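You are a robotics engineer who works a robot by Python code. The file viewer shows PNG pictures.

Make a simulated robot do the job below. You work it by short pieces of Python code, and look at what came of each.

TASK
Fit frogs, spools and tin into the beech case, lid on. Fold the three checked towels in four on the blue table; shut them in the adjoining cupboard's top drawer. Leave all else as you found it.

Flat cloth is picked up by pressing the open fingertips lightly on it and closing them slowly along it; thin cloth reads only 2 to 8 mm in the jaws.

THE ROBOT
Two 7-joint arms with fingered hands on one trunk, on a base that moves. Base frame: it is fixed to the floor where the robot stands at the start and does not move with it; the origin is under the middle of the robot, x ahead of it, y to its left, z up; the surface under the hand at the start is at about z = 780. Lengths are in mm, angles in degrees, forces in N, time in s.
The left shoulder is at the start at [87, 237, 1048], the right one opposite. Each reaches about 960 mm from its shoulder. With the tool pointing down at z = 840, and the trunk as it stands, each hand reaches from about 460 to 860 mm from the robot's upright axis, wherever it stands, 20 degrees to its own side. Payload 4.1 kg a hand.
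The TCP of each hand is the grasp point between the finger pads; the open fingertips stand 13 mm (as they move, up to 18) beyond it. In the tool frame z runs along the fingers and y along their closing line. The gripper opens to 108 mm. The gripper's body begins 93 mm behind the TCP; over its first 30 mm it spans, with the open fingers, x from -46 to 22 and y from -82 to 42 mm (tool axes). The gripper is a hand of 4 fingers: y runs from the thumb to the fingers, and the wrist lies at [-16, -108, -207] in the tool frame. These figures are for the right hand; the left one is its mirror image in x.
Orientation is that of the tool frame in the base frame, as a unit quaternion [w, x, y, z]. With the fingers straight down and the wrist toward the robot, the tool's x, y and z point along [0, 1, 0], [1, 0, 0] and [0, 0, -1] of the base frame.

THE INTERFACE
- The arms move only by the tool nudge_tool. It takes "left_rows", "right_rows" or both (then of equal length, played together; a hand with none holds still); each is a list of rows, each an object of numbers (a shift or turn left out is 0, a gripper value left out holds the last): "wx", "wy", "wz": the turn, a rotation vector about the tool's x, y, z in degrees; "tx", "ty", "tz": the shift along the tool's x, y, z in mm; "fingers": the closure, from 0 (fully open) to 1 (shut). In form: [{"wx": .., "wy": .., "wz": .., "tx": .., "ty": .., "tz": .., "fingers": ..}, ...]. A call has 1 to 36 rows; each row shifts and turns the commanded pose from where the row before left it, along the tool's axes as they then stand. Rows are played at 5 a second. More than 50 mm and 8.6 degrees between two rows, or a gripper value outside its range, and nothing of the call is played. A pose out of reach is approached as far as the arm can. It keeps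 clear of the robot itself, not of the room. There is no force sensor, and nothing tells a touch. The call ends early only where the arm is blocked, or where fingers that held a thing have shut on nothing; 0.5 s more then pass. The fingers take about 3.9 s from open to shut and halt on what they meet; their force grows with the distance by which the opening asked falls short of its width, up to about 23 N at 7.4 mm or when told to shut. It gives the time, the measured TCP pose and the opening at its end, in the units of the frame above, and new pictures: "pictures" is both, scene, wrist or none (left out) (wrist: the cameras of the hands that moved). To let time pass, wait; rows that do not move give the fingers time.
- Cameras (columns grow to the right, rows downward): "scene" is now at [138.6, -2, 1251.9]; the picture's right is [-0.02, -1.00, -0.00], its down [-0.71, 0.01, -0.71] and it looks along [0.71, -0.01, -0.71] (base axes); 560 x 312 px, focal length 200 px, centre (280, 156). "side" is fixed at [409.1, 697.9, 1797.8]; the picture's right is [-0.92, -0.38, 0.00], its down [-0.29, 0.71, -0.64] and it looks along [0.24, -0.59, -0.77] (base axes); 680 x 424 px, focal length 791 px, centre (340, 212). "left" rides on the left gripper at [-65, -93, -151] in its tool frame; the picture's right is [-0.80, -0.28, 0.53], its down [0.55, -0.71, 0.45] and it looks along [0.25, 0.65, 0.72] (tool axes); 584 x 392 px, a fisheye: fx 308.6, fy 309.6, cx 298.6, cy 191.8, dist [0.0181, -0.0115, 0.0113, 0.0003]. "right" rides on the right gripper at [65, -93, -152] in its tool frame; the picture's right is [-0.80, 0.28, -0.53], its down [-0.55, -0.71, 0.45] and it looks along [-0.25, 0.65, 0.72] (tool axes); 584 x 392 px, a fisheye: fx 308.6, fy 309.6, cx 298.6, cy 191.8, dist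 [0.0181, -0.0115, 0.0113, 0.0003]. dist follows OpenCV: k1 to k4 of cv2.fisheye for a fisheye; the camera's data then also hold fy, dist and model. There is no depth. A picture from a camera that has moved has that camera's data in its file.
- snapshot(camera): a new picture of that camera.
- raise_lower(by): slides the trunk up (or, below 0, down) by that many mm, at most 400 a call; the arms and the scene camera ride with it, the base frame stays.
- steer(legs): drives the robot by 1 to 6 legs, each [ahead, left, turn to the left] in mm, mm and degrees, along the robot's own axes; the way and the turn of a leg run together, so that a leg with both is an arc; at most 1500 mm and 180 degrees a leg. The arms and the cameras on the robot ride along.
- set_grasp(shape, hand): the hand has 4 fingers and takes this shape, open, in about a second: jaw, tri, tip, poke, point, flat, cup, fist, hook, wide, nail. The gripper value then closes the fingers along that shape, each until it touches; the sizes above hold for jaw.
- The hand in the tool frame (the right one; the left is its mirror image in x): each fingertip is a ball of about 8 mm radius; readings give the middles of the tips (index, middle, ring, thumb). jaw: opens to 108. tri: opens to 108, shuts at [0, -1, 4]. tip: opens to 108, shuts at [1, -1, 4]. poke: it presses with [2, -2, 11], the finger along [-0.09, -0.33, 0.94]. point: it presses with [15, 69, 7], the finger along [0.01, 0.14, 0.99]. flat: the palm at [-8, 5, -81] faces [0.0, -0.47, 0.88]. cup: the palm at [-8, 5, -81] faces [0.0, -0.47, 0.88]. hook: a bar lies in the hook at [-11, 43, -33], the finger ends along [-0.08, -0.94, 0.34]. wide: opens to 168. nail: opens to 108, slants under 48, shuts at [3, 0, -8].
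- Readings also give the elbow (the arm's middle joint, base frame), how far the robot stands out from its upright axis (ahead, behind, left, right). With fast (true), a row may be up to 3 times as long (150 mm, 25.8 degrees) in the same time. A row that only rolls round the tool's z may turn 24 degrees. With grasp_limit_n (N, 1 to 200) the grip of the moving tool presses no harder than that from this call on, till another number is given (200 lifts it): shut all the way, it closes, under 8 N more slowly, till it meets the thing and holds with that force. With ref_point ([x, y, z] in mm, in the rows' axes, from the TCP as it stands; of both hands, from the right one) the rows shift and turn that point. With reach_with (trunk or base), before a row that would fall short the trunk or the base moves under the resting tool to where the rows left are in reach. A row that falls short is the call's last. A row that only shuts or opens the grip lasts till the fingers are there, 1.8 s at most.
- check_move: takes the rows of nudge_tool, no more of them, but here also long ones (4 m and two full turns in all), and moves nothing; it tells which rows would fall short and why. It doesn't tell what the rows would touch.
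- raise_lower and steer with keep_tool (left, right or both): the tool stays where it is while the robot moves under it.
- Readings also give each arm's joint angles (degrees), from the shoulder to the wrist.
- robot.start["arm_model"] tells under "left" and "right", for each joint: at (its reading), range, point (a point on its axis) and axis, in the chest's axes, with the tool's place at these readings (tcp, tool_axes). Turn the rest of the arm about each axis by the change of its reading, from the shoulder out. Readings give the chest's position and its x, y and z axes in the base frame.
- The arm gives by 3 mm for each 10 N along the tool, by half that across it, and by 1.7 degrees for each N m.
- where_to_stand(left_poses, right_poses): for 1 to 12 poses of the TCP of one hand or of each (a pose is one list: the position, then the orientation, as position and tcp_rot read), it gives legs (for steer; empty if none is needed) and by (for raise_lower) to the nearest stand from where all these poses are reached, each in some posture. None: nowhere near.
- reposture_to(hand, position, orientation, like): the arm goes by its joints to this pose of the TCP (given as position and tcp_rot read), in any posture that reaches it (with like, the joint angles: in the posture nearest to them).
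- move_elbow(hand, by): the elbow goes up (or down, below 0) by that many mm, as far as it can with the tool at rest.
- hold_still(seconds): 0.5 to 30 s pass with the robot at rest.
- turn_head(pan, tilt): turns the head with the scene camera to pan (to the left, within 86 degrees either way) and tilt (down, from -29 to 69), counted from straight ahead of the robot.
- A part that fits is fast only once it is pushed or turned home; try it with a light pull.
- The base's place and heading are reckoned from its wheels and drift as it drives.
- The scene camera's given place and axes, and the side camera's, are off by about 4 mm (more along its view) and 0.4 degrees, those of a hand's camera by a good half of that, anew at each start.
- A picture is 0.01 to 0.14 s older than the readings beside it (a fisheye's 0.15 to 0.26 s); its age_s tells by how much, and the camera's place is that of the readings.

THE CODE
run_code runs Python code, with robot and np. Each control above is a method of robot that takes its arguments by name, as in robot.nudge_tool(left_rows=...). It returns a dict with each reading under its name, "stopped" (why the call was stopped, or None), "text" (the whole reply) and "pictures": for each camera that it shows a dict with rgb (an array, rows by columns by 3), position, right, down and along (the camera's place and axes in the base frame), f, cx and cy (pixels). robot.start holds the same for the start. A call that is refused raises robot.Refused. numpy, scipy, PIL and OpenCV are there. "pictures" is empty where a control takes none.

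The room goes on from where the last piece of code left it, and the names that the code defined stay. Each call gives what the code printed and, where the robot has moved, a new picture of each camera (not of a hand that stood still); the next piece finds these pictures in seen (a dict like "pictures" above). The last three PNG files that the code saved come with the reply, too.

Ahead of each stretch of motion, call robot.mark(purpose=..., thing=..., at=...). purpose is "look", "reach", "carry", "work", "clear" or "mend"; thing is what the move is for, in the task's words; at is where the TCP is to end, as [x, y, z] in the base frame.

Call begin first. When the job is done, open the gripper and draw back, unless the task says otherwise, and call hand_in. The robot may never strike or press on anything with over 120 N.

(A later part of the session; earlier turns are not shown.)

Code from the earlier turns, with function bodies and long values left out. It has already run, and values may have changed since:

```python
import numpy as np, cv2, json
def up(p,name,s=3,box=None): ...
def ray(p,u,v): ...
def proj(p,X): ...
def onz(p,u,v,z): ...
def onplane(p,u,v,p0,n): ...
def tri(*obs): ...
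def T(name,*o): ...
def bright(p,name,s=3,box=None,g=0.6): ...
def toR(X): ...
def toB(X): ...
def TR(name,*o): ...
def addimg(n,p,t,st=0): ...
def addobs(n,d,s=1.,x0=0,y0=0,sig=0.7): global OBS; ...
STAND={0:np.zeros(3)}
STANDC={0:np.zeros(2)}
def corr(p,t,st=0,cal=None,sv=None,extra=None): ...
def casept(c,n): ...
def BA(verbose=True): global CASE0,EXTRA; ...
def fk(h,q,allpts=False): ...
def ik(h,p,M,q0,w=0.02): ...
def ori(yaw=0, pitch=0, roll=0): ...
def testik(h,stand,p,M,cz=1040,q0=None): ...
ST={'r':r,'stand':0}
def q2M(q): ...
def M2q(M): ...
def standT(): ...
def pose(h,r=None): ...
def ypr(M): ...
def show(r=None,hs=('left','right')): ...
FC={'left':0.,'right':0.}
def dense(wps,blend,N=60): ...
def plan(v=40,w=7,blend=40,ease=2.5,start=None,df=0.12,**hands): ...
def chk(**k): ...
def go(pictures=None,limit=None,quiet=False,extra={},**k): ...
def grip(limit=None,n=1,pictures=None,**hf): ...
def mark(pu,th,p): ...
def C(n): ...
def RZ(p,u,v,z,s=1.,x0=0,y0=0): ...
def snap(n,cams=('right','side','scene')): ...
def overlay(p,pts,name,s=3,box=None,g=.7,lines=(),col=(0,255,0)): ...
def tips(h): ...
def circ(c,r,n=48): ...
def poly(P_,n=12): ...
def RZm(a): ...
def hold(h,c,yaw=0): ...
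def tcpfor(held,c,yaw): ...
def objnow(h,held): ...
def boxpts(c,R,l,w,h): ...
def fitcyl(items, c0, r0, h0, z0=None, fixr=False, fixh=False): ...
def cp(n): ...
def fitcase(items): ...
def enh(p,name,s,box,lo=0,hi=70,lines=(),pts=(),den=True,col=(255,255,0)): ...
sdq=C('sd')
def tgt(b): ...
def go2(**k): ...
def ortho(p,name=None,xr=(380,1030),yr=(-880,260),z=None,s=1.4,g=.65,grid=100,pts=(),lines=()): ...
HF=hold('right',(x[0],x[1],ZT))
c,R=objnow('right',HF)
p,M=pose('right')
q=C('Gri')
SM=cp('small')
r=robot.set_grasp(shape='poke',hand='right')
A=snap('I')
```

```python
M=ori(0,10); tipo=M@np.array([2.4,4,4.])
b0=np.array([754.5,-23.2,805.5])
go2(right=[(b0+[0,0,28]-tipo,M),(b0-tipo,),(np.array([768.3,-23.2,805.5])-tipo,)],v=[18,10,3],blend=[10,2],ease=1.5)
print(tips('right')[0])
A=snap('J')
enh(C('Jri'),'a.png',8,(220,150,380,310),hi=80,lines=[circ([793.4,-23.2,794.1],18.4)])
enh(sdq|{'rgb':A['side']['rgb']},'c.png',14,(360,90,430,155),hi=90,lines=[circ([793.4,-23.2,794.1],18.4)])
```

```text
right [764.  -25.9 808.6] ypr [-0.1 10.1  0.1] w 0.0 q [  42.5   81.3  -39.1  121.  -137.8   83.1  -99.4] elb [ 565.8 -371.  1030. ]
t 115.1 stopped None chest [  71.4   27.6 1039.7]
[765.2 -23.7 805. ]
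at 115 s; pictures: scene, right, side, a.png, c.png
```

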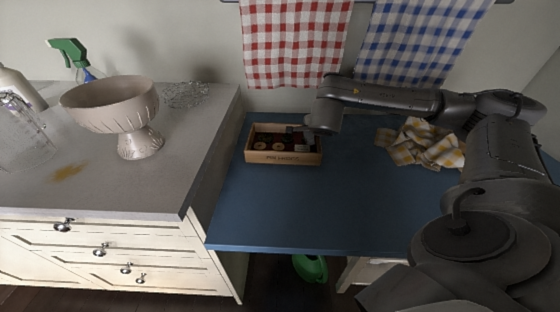

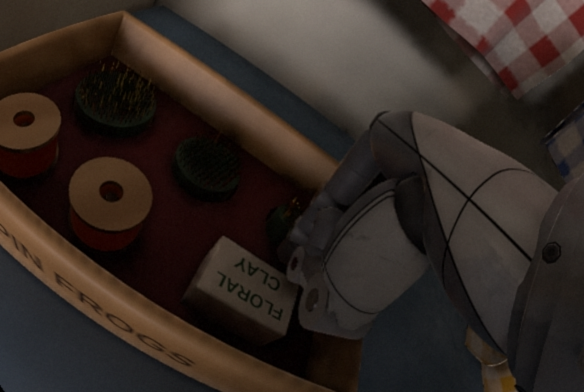

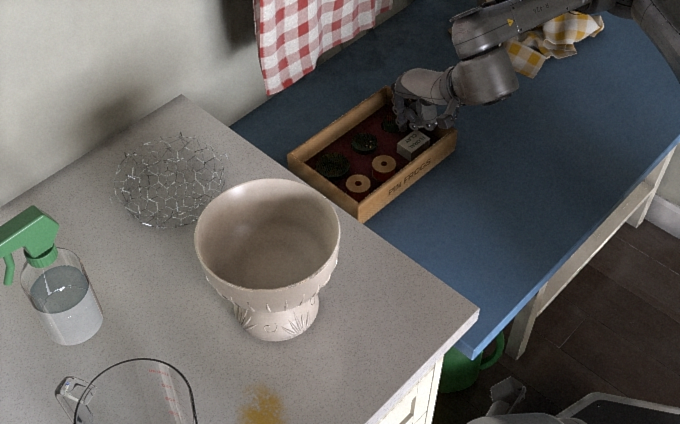

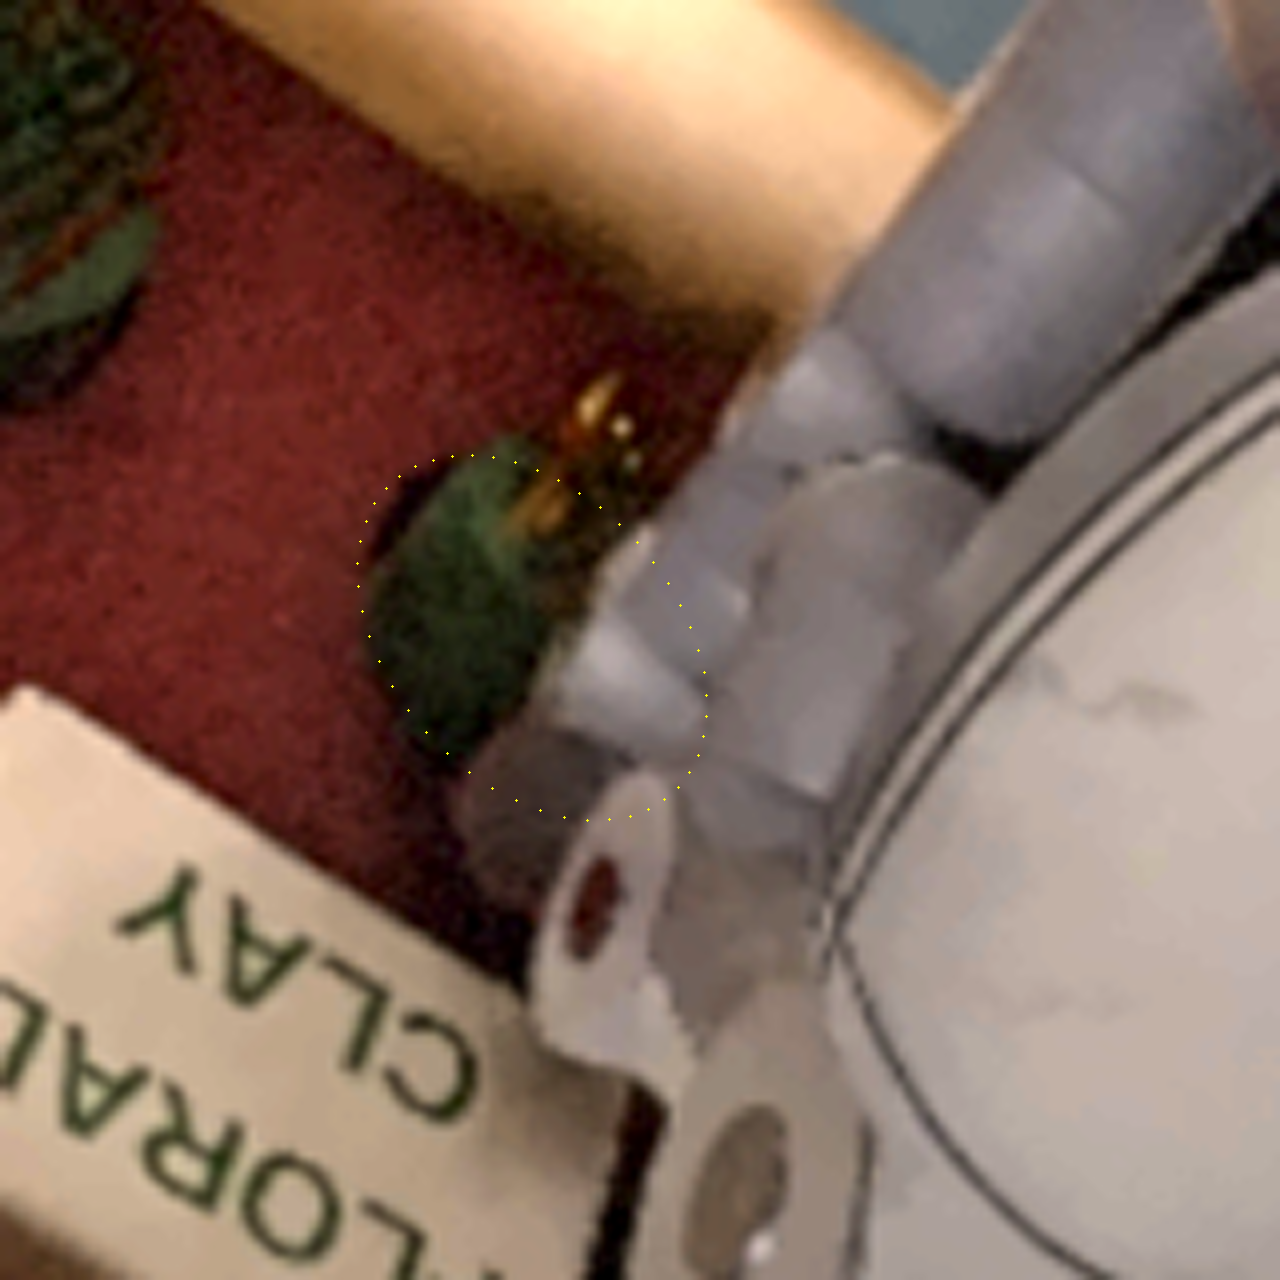

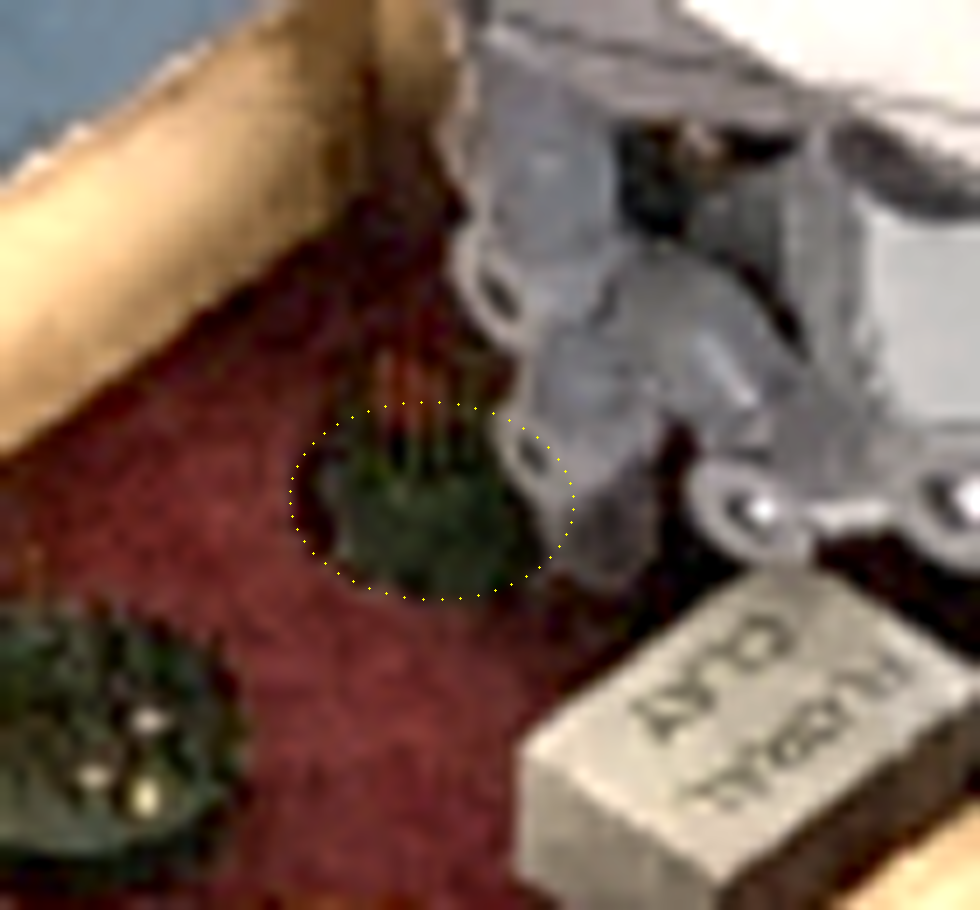

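```python
p,M=pose('right')
go(right=[(p+[3.6,0.4,-1.2],)],v=1.5,ease=0)
print(tips('right')[0],ST['r']['right_fingertips'][0])
A=snap('K')
enh(C('Kri'),'a.png',8,(220,150,380,310),hi=80,lines=[circ([793.4,-23.2,794.1],18.4)])
enh(sdq|{'rgb':A['side']['rgb']},'c.png',14,(360,90,430,155),hi=90,lines=[circ([793.4,-23.2,794.1],18.4)])
```

```text
right [767.6 -25.  807.5] ypr [-0.1 10.1  0.1] w 0.0 q [  42.6   81.   -39.2  120.3 -138.    82.8  -99.7] elb [ 566.4 -369.8 1029. ]
t 116.4 stopped None chest [  71.5   27.7 1039.6]
[768.7 -22.8 803.9] [2.2, 0.5, 3.7]
at 116 s; pictures: scene, right, side, a.png, c.png
```

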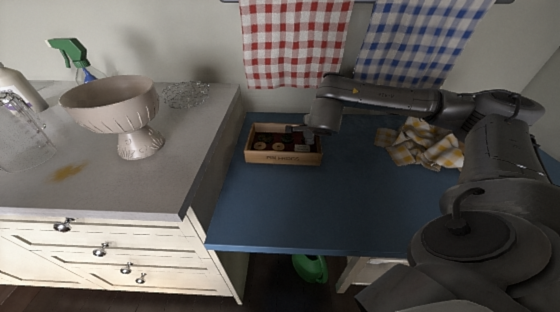

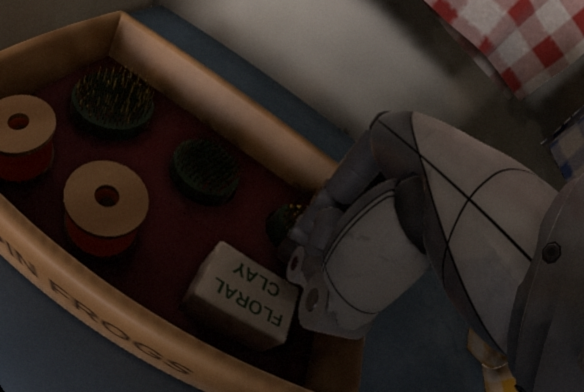

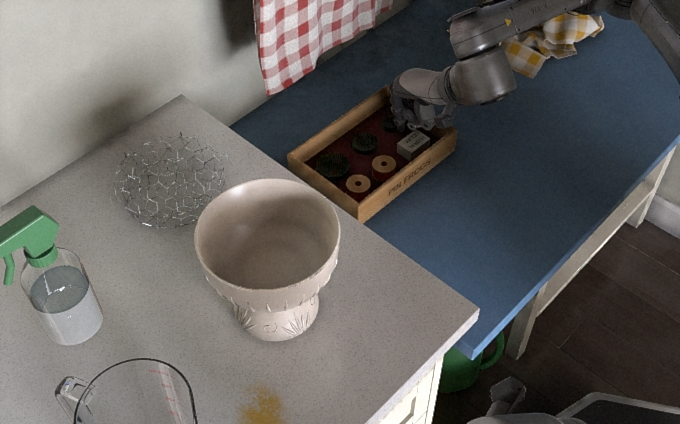

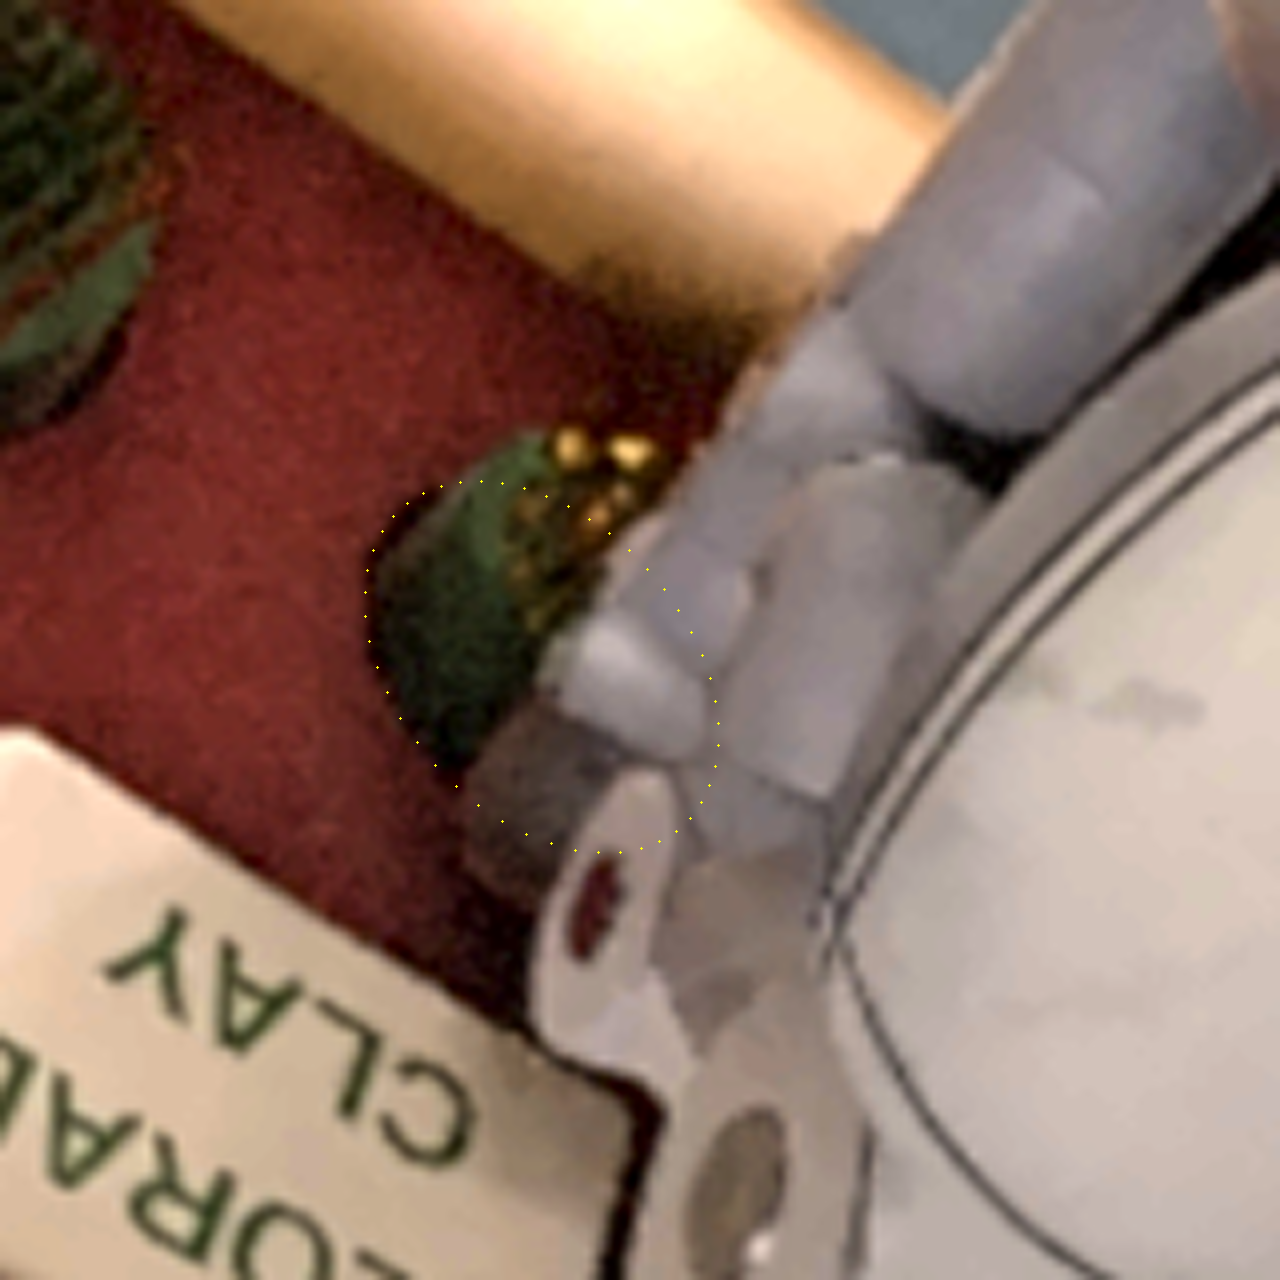

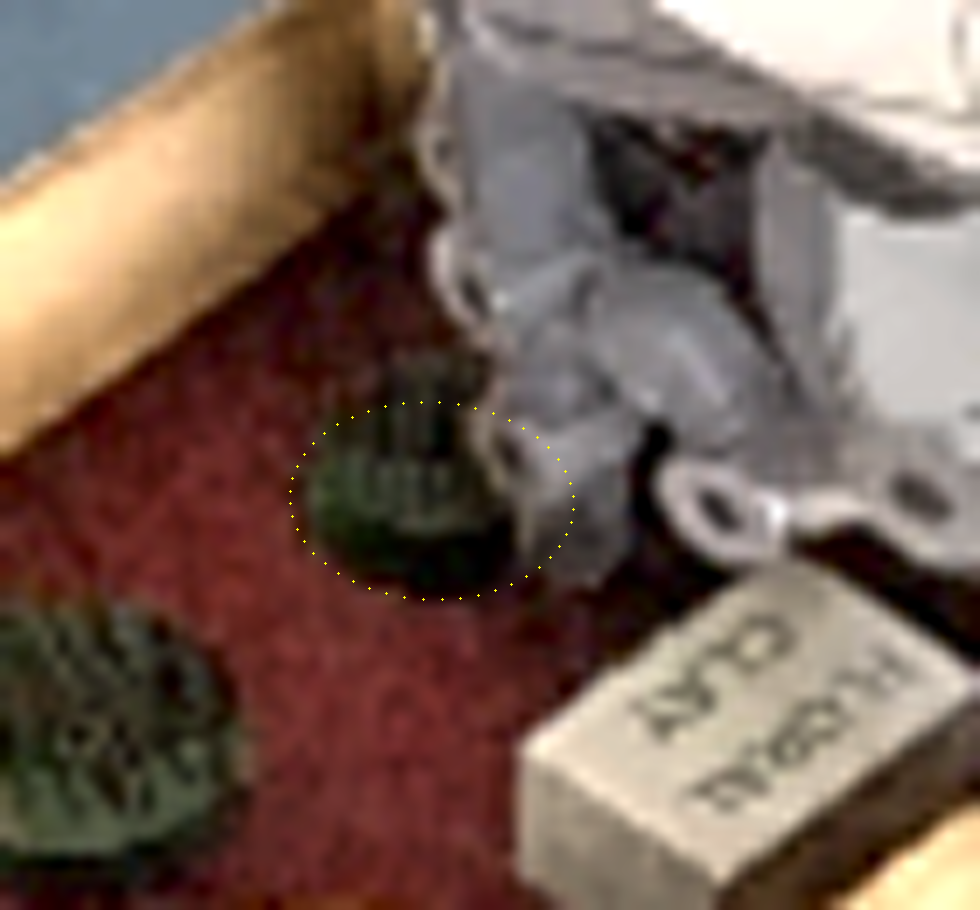

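```python
p,M=pose('right')
mark('clear','small frog',p+[-10,-15,75])
go(right=[(p+[-5,0,4],),(p+[-7,0,45],),(p+[-10,-15,75],ori(0,3))],v=[6,20,25],blend=[4,20])
A=snap('L')
SM=np.array([793.4,-23.2,794.1])
enh(C('Lri'),'a.png',5,(20,70,330,392),hi=100,lines=[circ(SM,18.4),circ(SM+[0,0,10.2],16.9)])
enh(sdq|{'rgb':A['side']['rgb']},'c.png',8,(280,85,470,230),hi=130,lines=[circ(SM,18.4),circ(SM+[0,0,10.2],16.9)])
```

```text
right [758.1 -40.8 881.7] ypr [-0.2  2.9  0.1] w 0.0 q [  48.1   86.7  -34.7  116.4 -120.4   85.3 -108.4] elb [ 556.7 -380.8 1073. ]
t 118.9 stopped None chest [  71.6   27.6 1039.6]
at 119 s; pictures: scene, right, side, a.png, c.png
```

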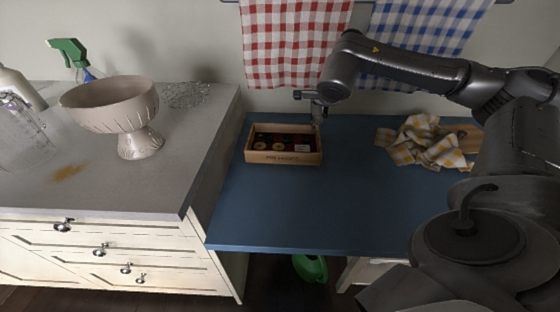

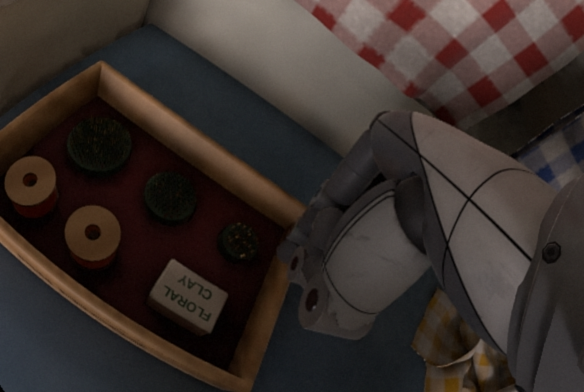

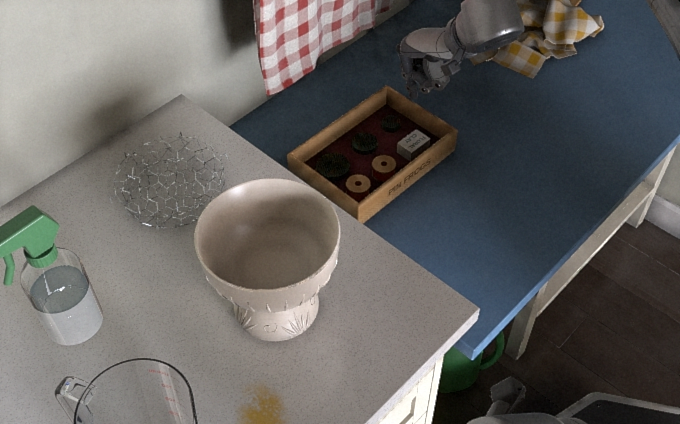

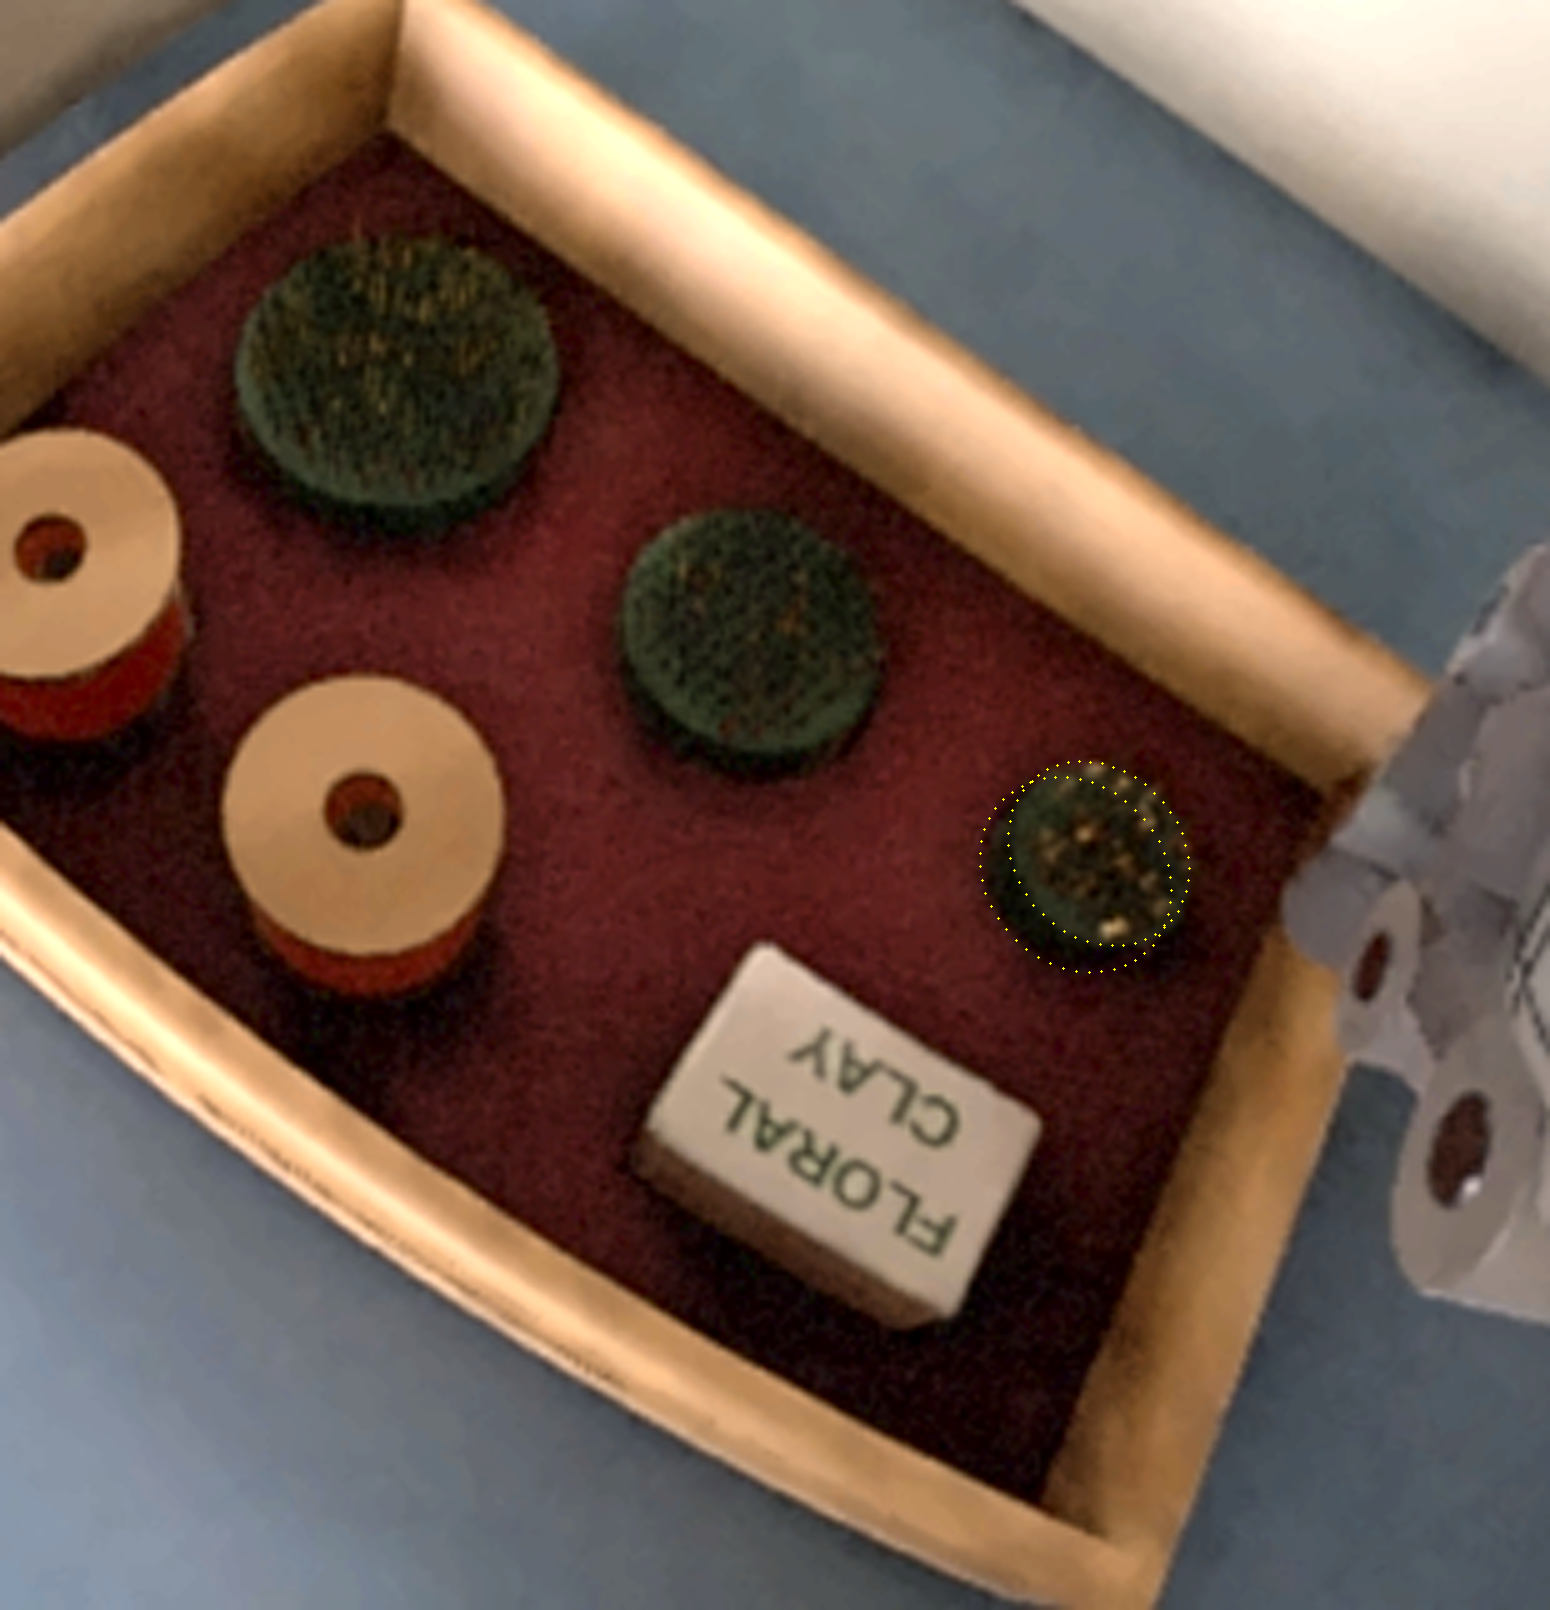

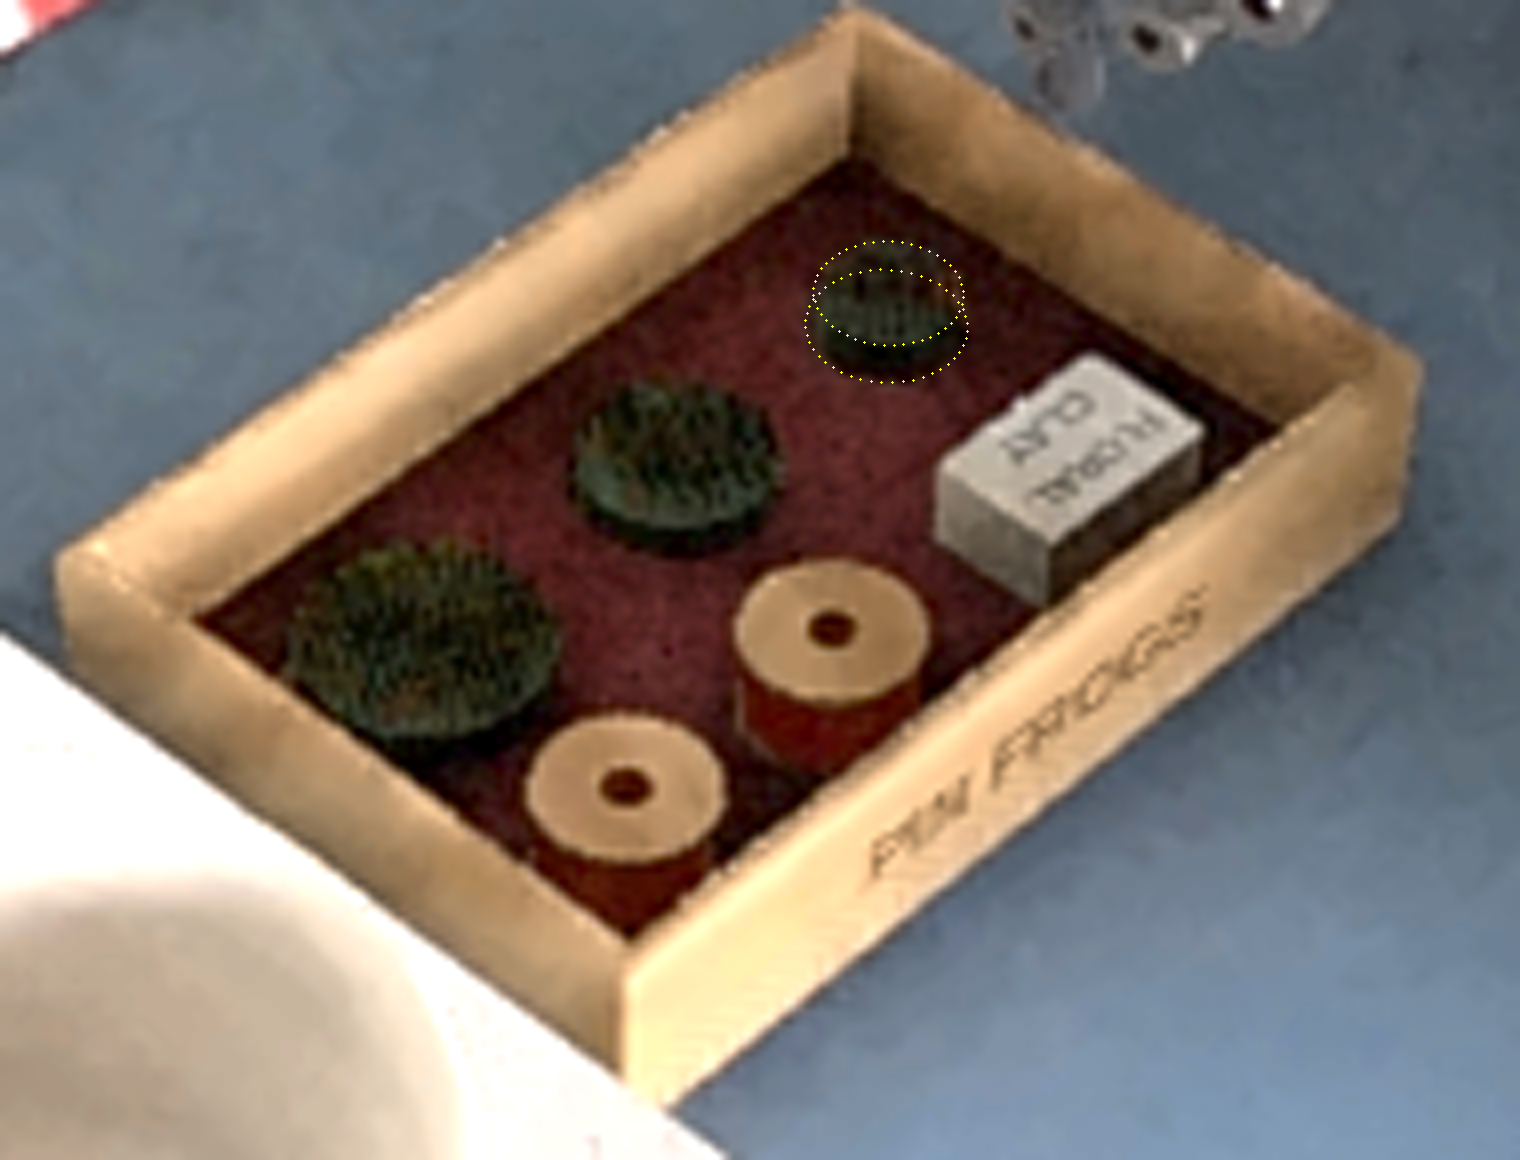

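```python
def PL(q,u,v,ax,val,s=1.,x0=0,y0=0):
    n=np.zeros(3);n[ax]=1;return toR(onplane(q,u/s+x0,v/s+y0,toB(n*val),toB(n)))
h1=C('H1');h3=C('H3')
print('right bracket',PL(h1,1475,25,1,-885,3),PL(h1,1280,3,1,-885,3),PL(h1,1520,0,1,-885,3))
print('back brackets',PL(h1,385,30,0,1022,3),PL(h1,1010,80,0,1022,3),'shelf back edge',PL(h1,450,12,0,1022,3),PL(h1,1000,62,0,1022,3))
for z in(1440,1460): print('shelf corner',RZ(h1,1278,25,z,3),RZ(h1,1160,45,z-20,3))
print('wall corner',PL(h1,1050,450,0,1022,3),PL(h1,1095,90,0,1022,3))
X,e=tri((C('sc'),595/3,157/3),(sdq,668/2.5,585/2.5),(C('wsc'),320/3,272/3));print('bowl',toR(X),e,np.linalg.norm(RZ(sdq,487,590,X[2],2.5)-RZ(sdq,850,590,X[2],2.5))/2)
X,e=tri((h1,946/3,246/3),(h3,378/3,159/3),(C('wsc'),1541/3,3/3));print('rail R',toR(X),e)
X,e=tri((h1,226/3,276/3),(C('wsc'),662/3,1/3));print('rail L',toR(X),e)
X,e=tri((C('sc'),447/3,461/3),(C('wsc'),185/3,680/3),(C('asc'),27/3,726/3));print('knob',toR(X),e)
bright(h1,'a.png',5,(240,0,560,110),g=.5)
print(np.array(ST['r']['stands out']))
```

```text
right bracket [ 526.7 -885.  1419.7] [ 730.3 -885.  1478. ] [ 499.4 -885.  1433.7]
back brackets [1022.    85.1 1422.7] [1022.  -722.5 1425.2] shelf back edge [1022.    21.9 1443.5] [1022.  -700.2 1447. ]
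shelf corner [ 675.  -810.5 1440. ] [ 722.8 -688.5 1420. ]
shelf corner [ 741.  -907.5 1460. ] [ 804.8 -782.  1440. ]
wall corner [1022.  -930.9  764.2] [1022.  -899.6 1421.3]
bowl [ 602.6  437.1 1064.7] [2.5, 1.6, 2.9] 85.56757573760244
rail R [ 884.5 -533.4 1200.5] [1.1, 0.2, 1.0]
rail L [ 885.4  240.5 1200.7] [2.7, 2.7]
knob [425.4 584.1 801.4] [0.8, 1.0, 1.2]
[600. 290. 680. 670.]
at 119 s; pictures: a.png
```

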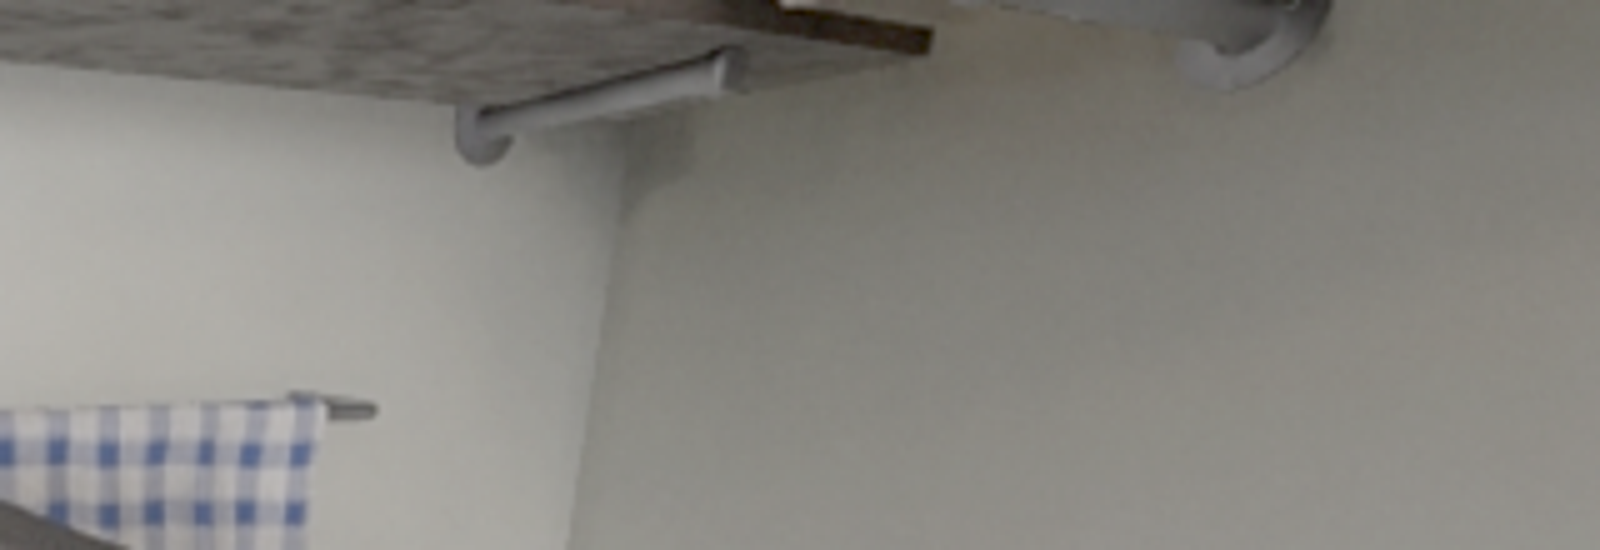

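```python
def basepose():
    x,y,h=ST['r']['robot x, y, heading']; c=toR(ST['r']['chest position']); hd=h+20.4
    return np.array([c[0]-5*np.cos(np.radians(hd)),c[1]-5*np.sin(np.radians(hd)),hd])
def leg(a,b):
    dh=b[2]-a[2]; d=RZm(-(a[2]+dh/2))@np.r_[np.array(b[:2])-a[:2],0]; k=np.sinc(np.radians(dh/2)/np.pi)
    return [float(d[0]/k),float(d[1]/k),float(dh)]
def newstand():
    n=max(STAND)+1; STAND[n]=np.zeros(3); STANDC[n]=np.array(ST['r']['robot x, y, heading'][:2]); ST['stand']=n
mark('reach','yellow towel',(758,-41,990))
r=robot.raise_lower(by=110);ST['r']=r
l=leg(basepose(),(30,-190,0));print(basepose(),l)
r=robot.steer(legs=[l],keep_tool='right');ST['r']=r;newstand();print(basepose(),r['stands out']);show()
r=robot.turn_head(pan=-10,tilt=44);ST['r']=r
A=snap('M',('scene','side','left','right'))
bright(A['scene'],'a.png',3,g=.7);bright(A['left'],'b.png',3,g=.7)
```

```text
[67.8 25.3 30.1] [-93.486958318203, -200.37421594486355, -30.099999999999998]
[  32.3 -189.1    0.8] [770.0, 290.0, 680.0, 310.0]
left [ 512.5  158.1 1090.7] ypr [ 0.8 -0.   0. ] w 107.5 q [ 32.9  80.3  -1.1 144.4  76.9 -96.9  62.2] elb [ 226.   413.7 1131. ]
right [757.2 -33.9 991.8] ypr [ 0.8  2.7 -0.2] w 0.0 q [  86.4   11.3  -51.1   60.9 -140.6   86.1 -121.6] elb [ 506.5 -357.9 1147. ]
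t 126.2 stopped None chest [  37.3 -189.  1149.6]
at 127 s; pictures: scene, right, left, side, a.png, b.png
```

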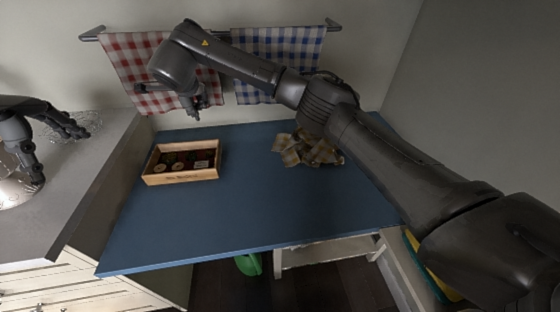

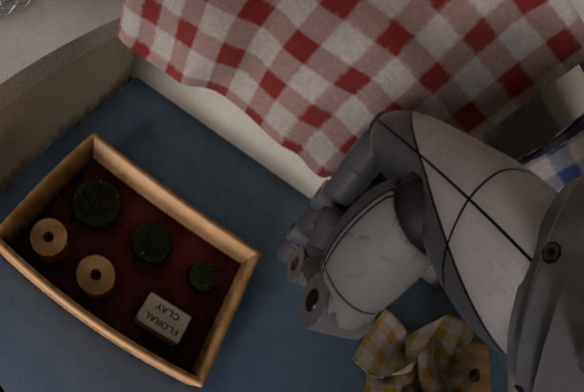

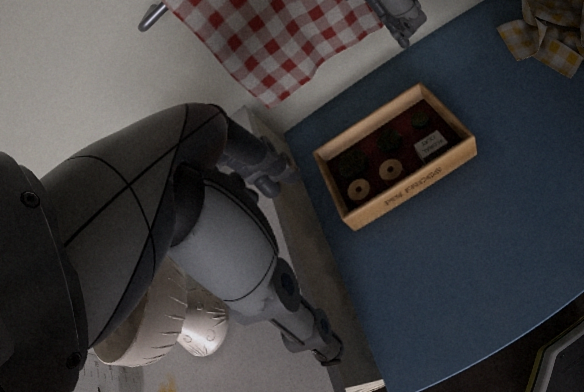

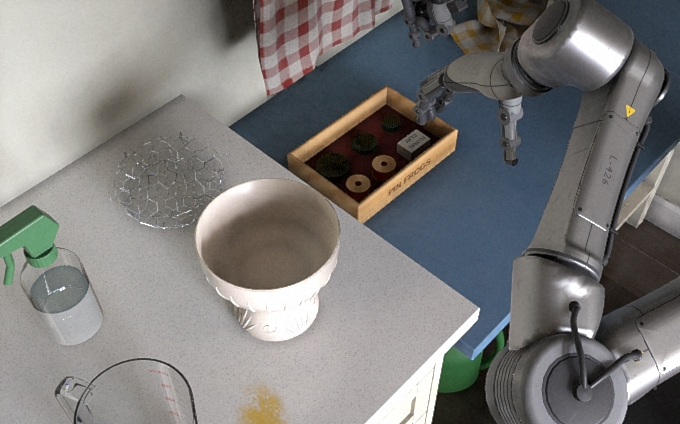

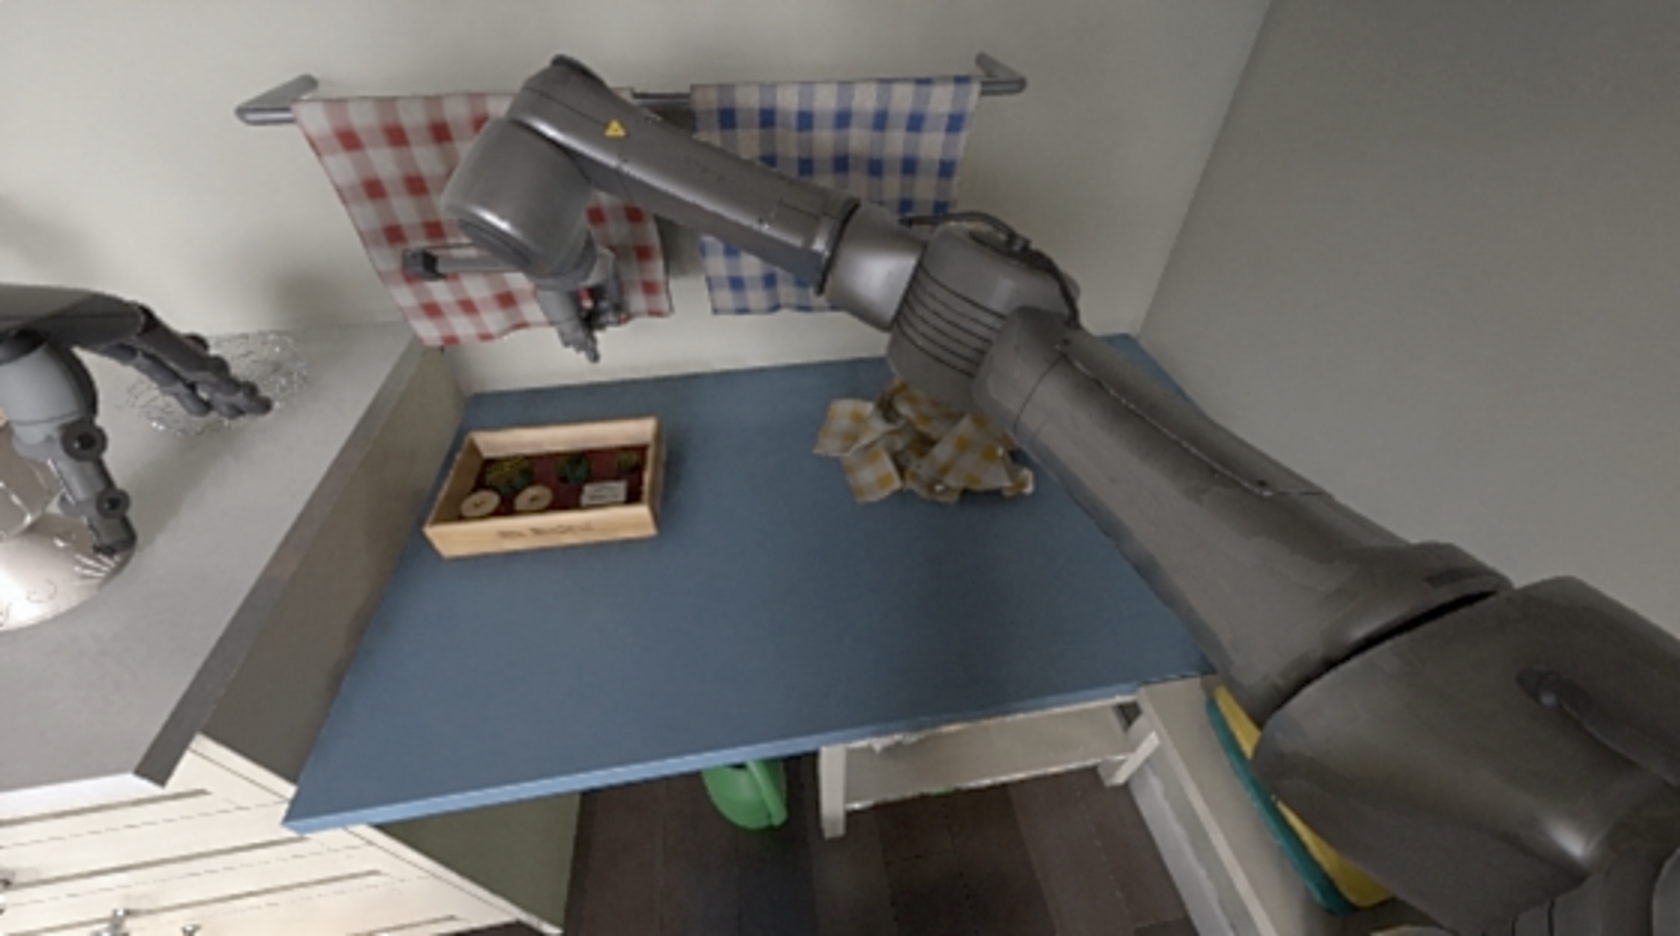

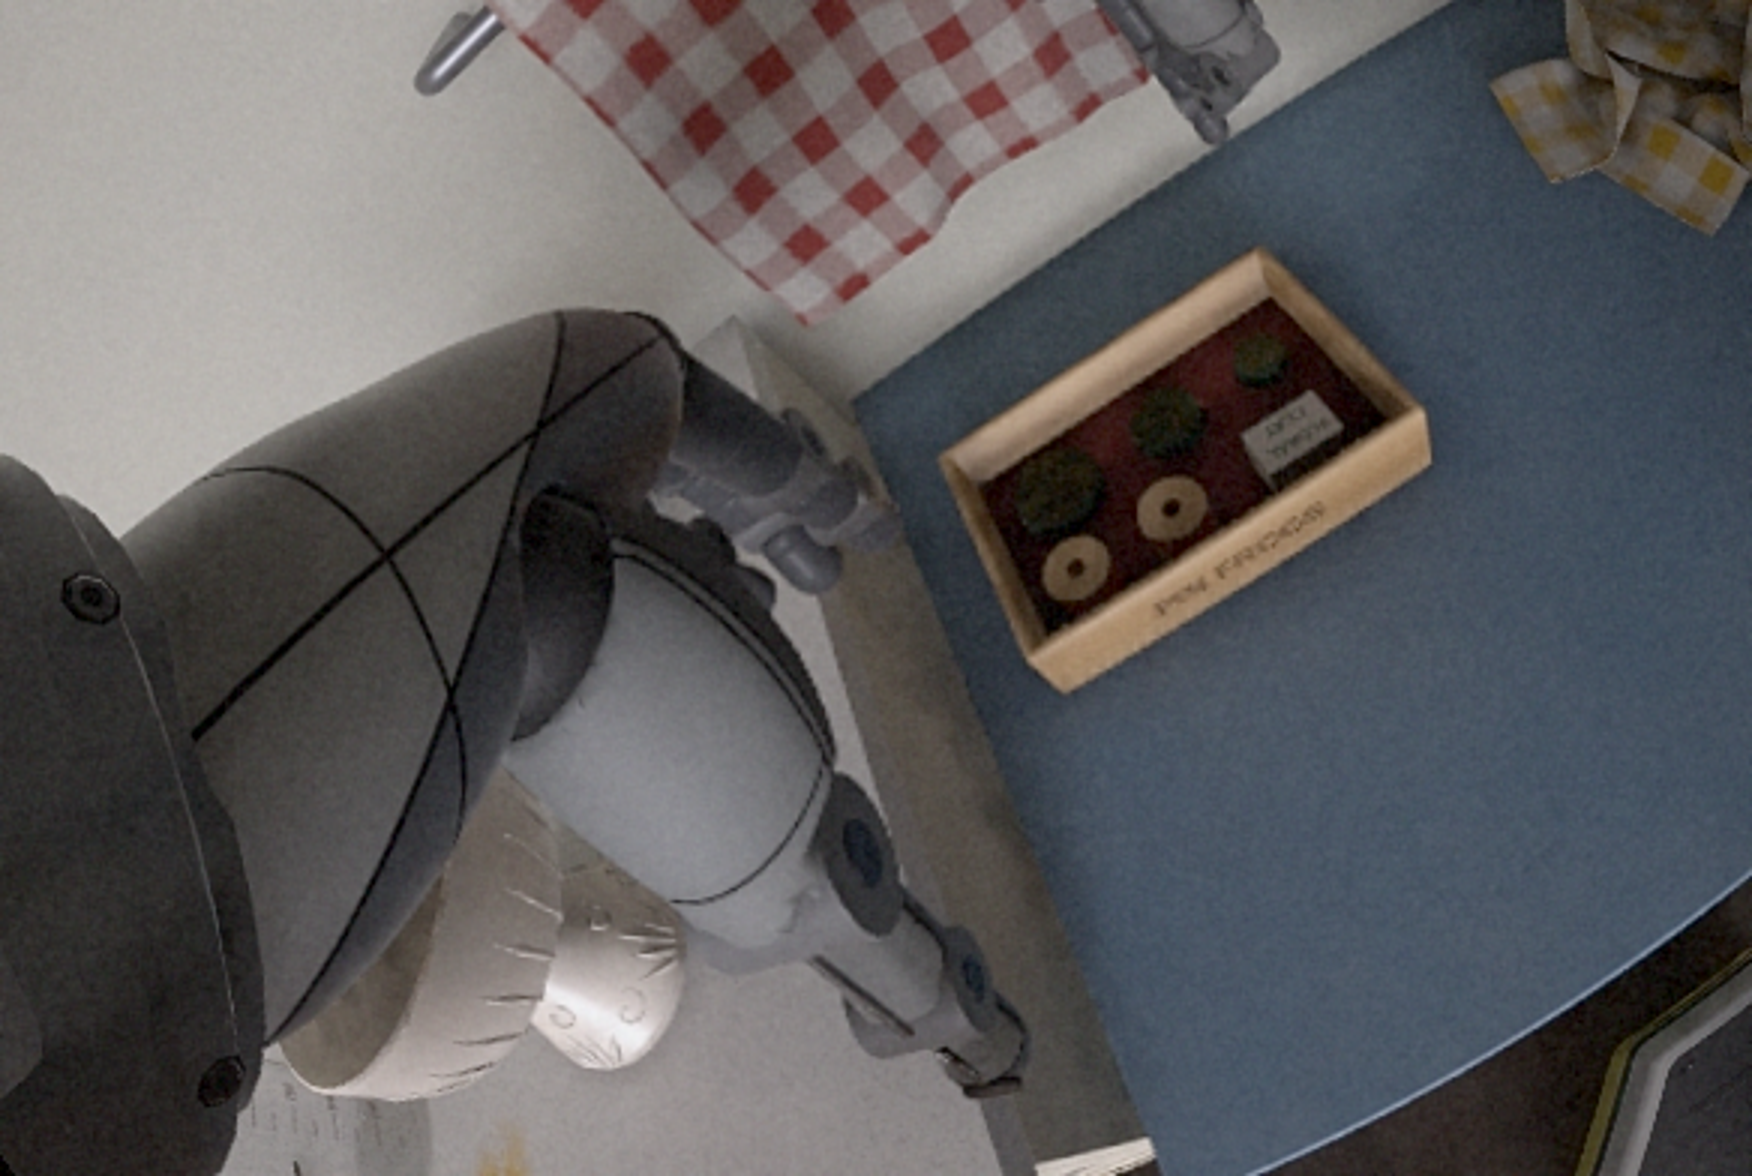

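```python
import inspect
show()
```

```text
left [ 512.7  158.1 1090.6] ypr [ 0.8 -0.2 -0. ] w 107.5 q [ 32.9  80.3  -1.1 144.4  76.9 -96.9  62.2] elb [ 226.   413.7 1131. ]
right [757.3 -33.9 991.7] ypr [ 0.8  2.7 -0.2] w 0.0 q [  86.4   11.4  -51.1   60.9 -140.6   86.1 -121.6] elb [ 506.5 -357.9 1147. ]
t 127.4 stopped None chest [  37.4 -189.  1149.6]
at 127 s; pictures: none, as the robot has not moved
```

```python
P=snap('N',cams=('right','side','scene','left'))
ortho(C('Nsi'),'a.png',xr=(400,1030),yr=(-880,260),s=1.3)
bright(P['scene'],'b.png',s=2.5)
bright(P['side'],'c.png',s=2)
```

```text
at 127 s; pictures: a.png, b.png, c.png
```

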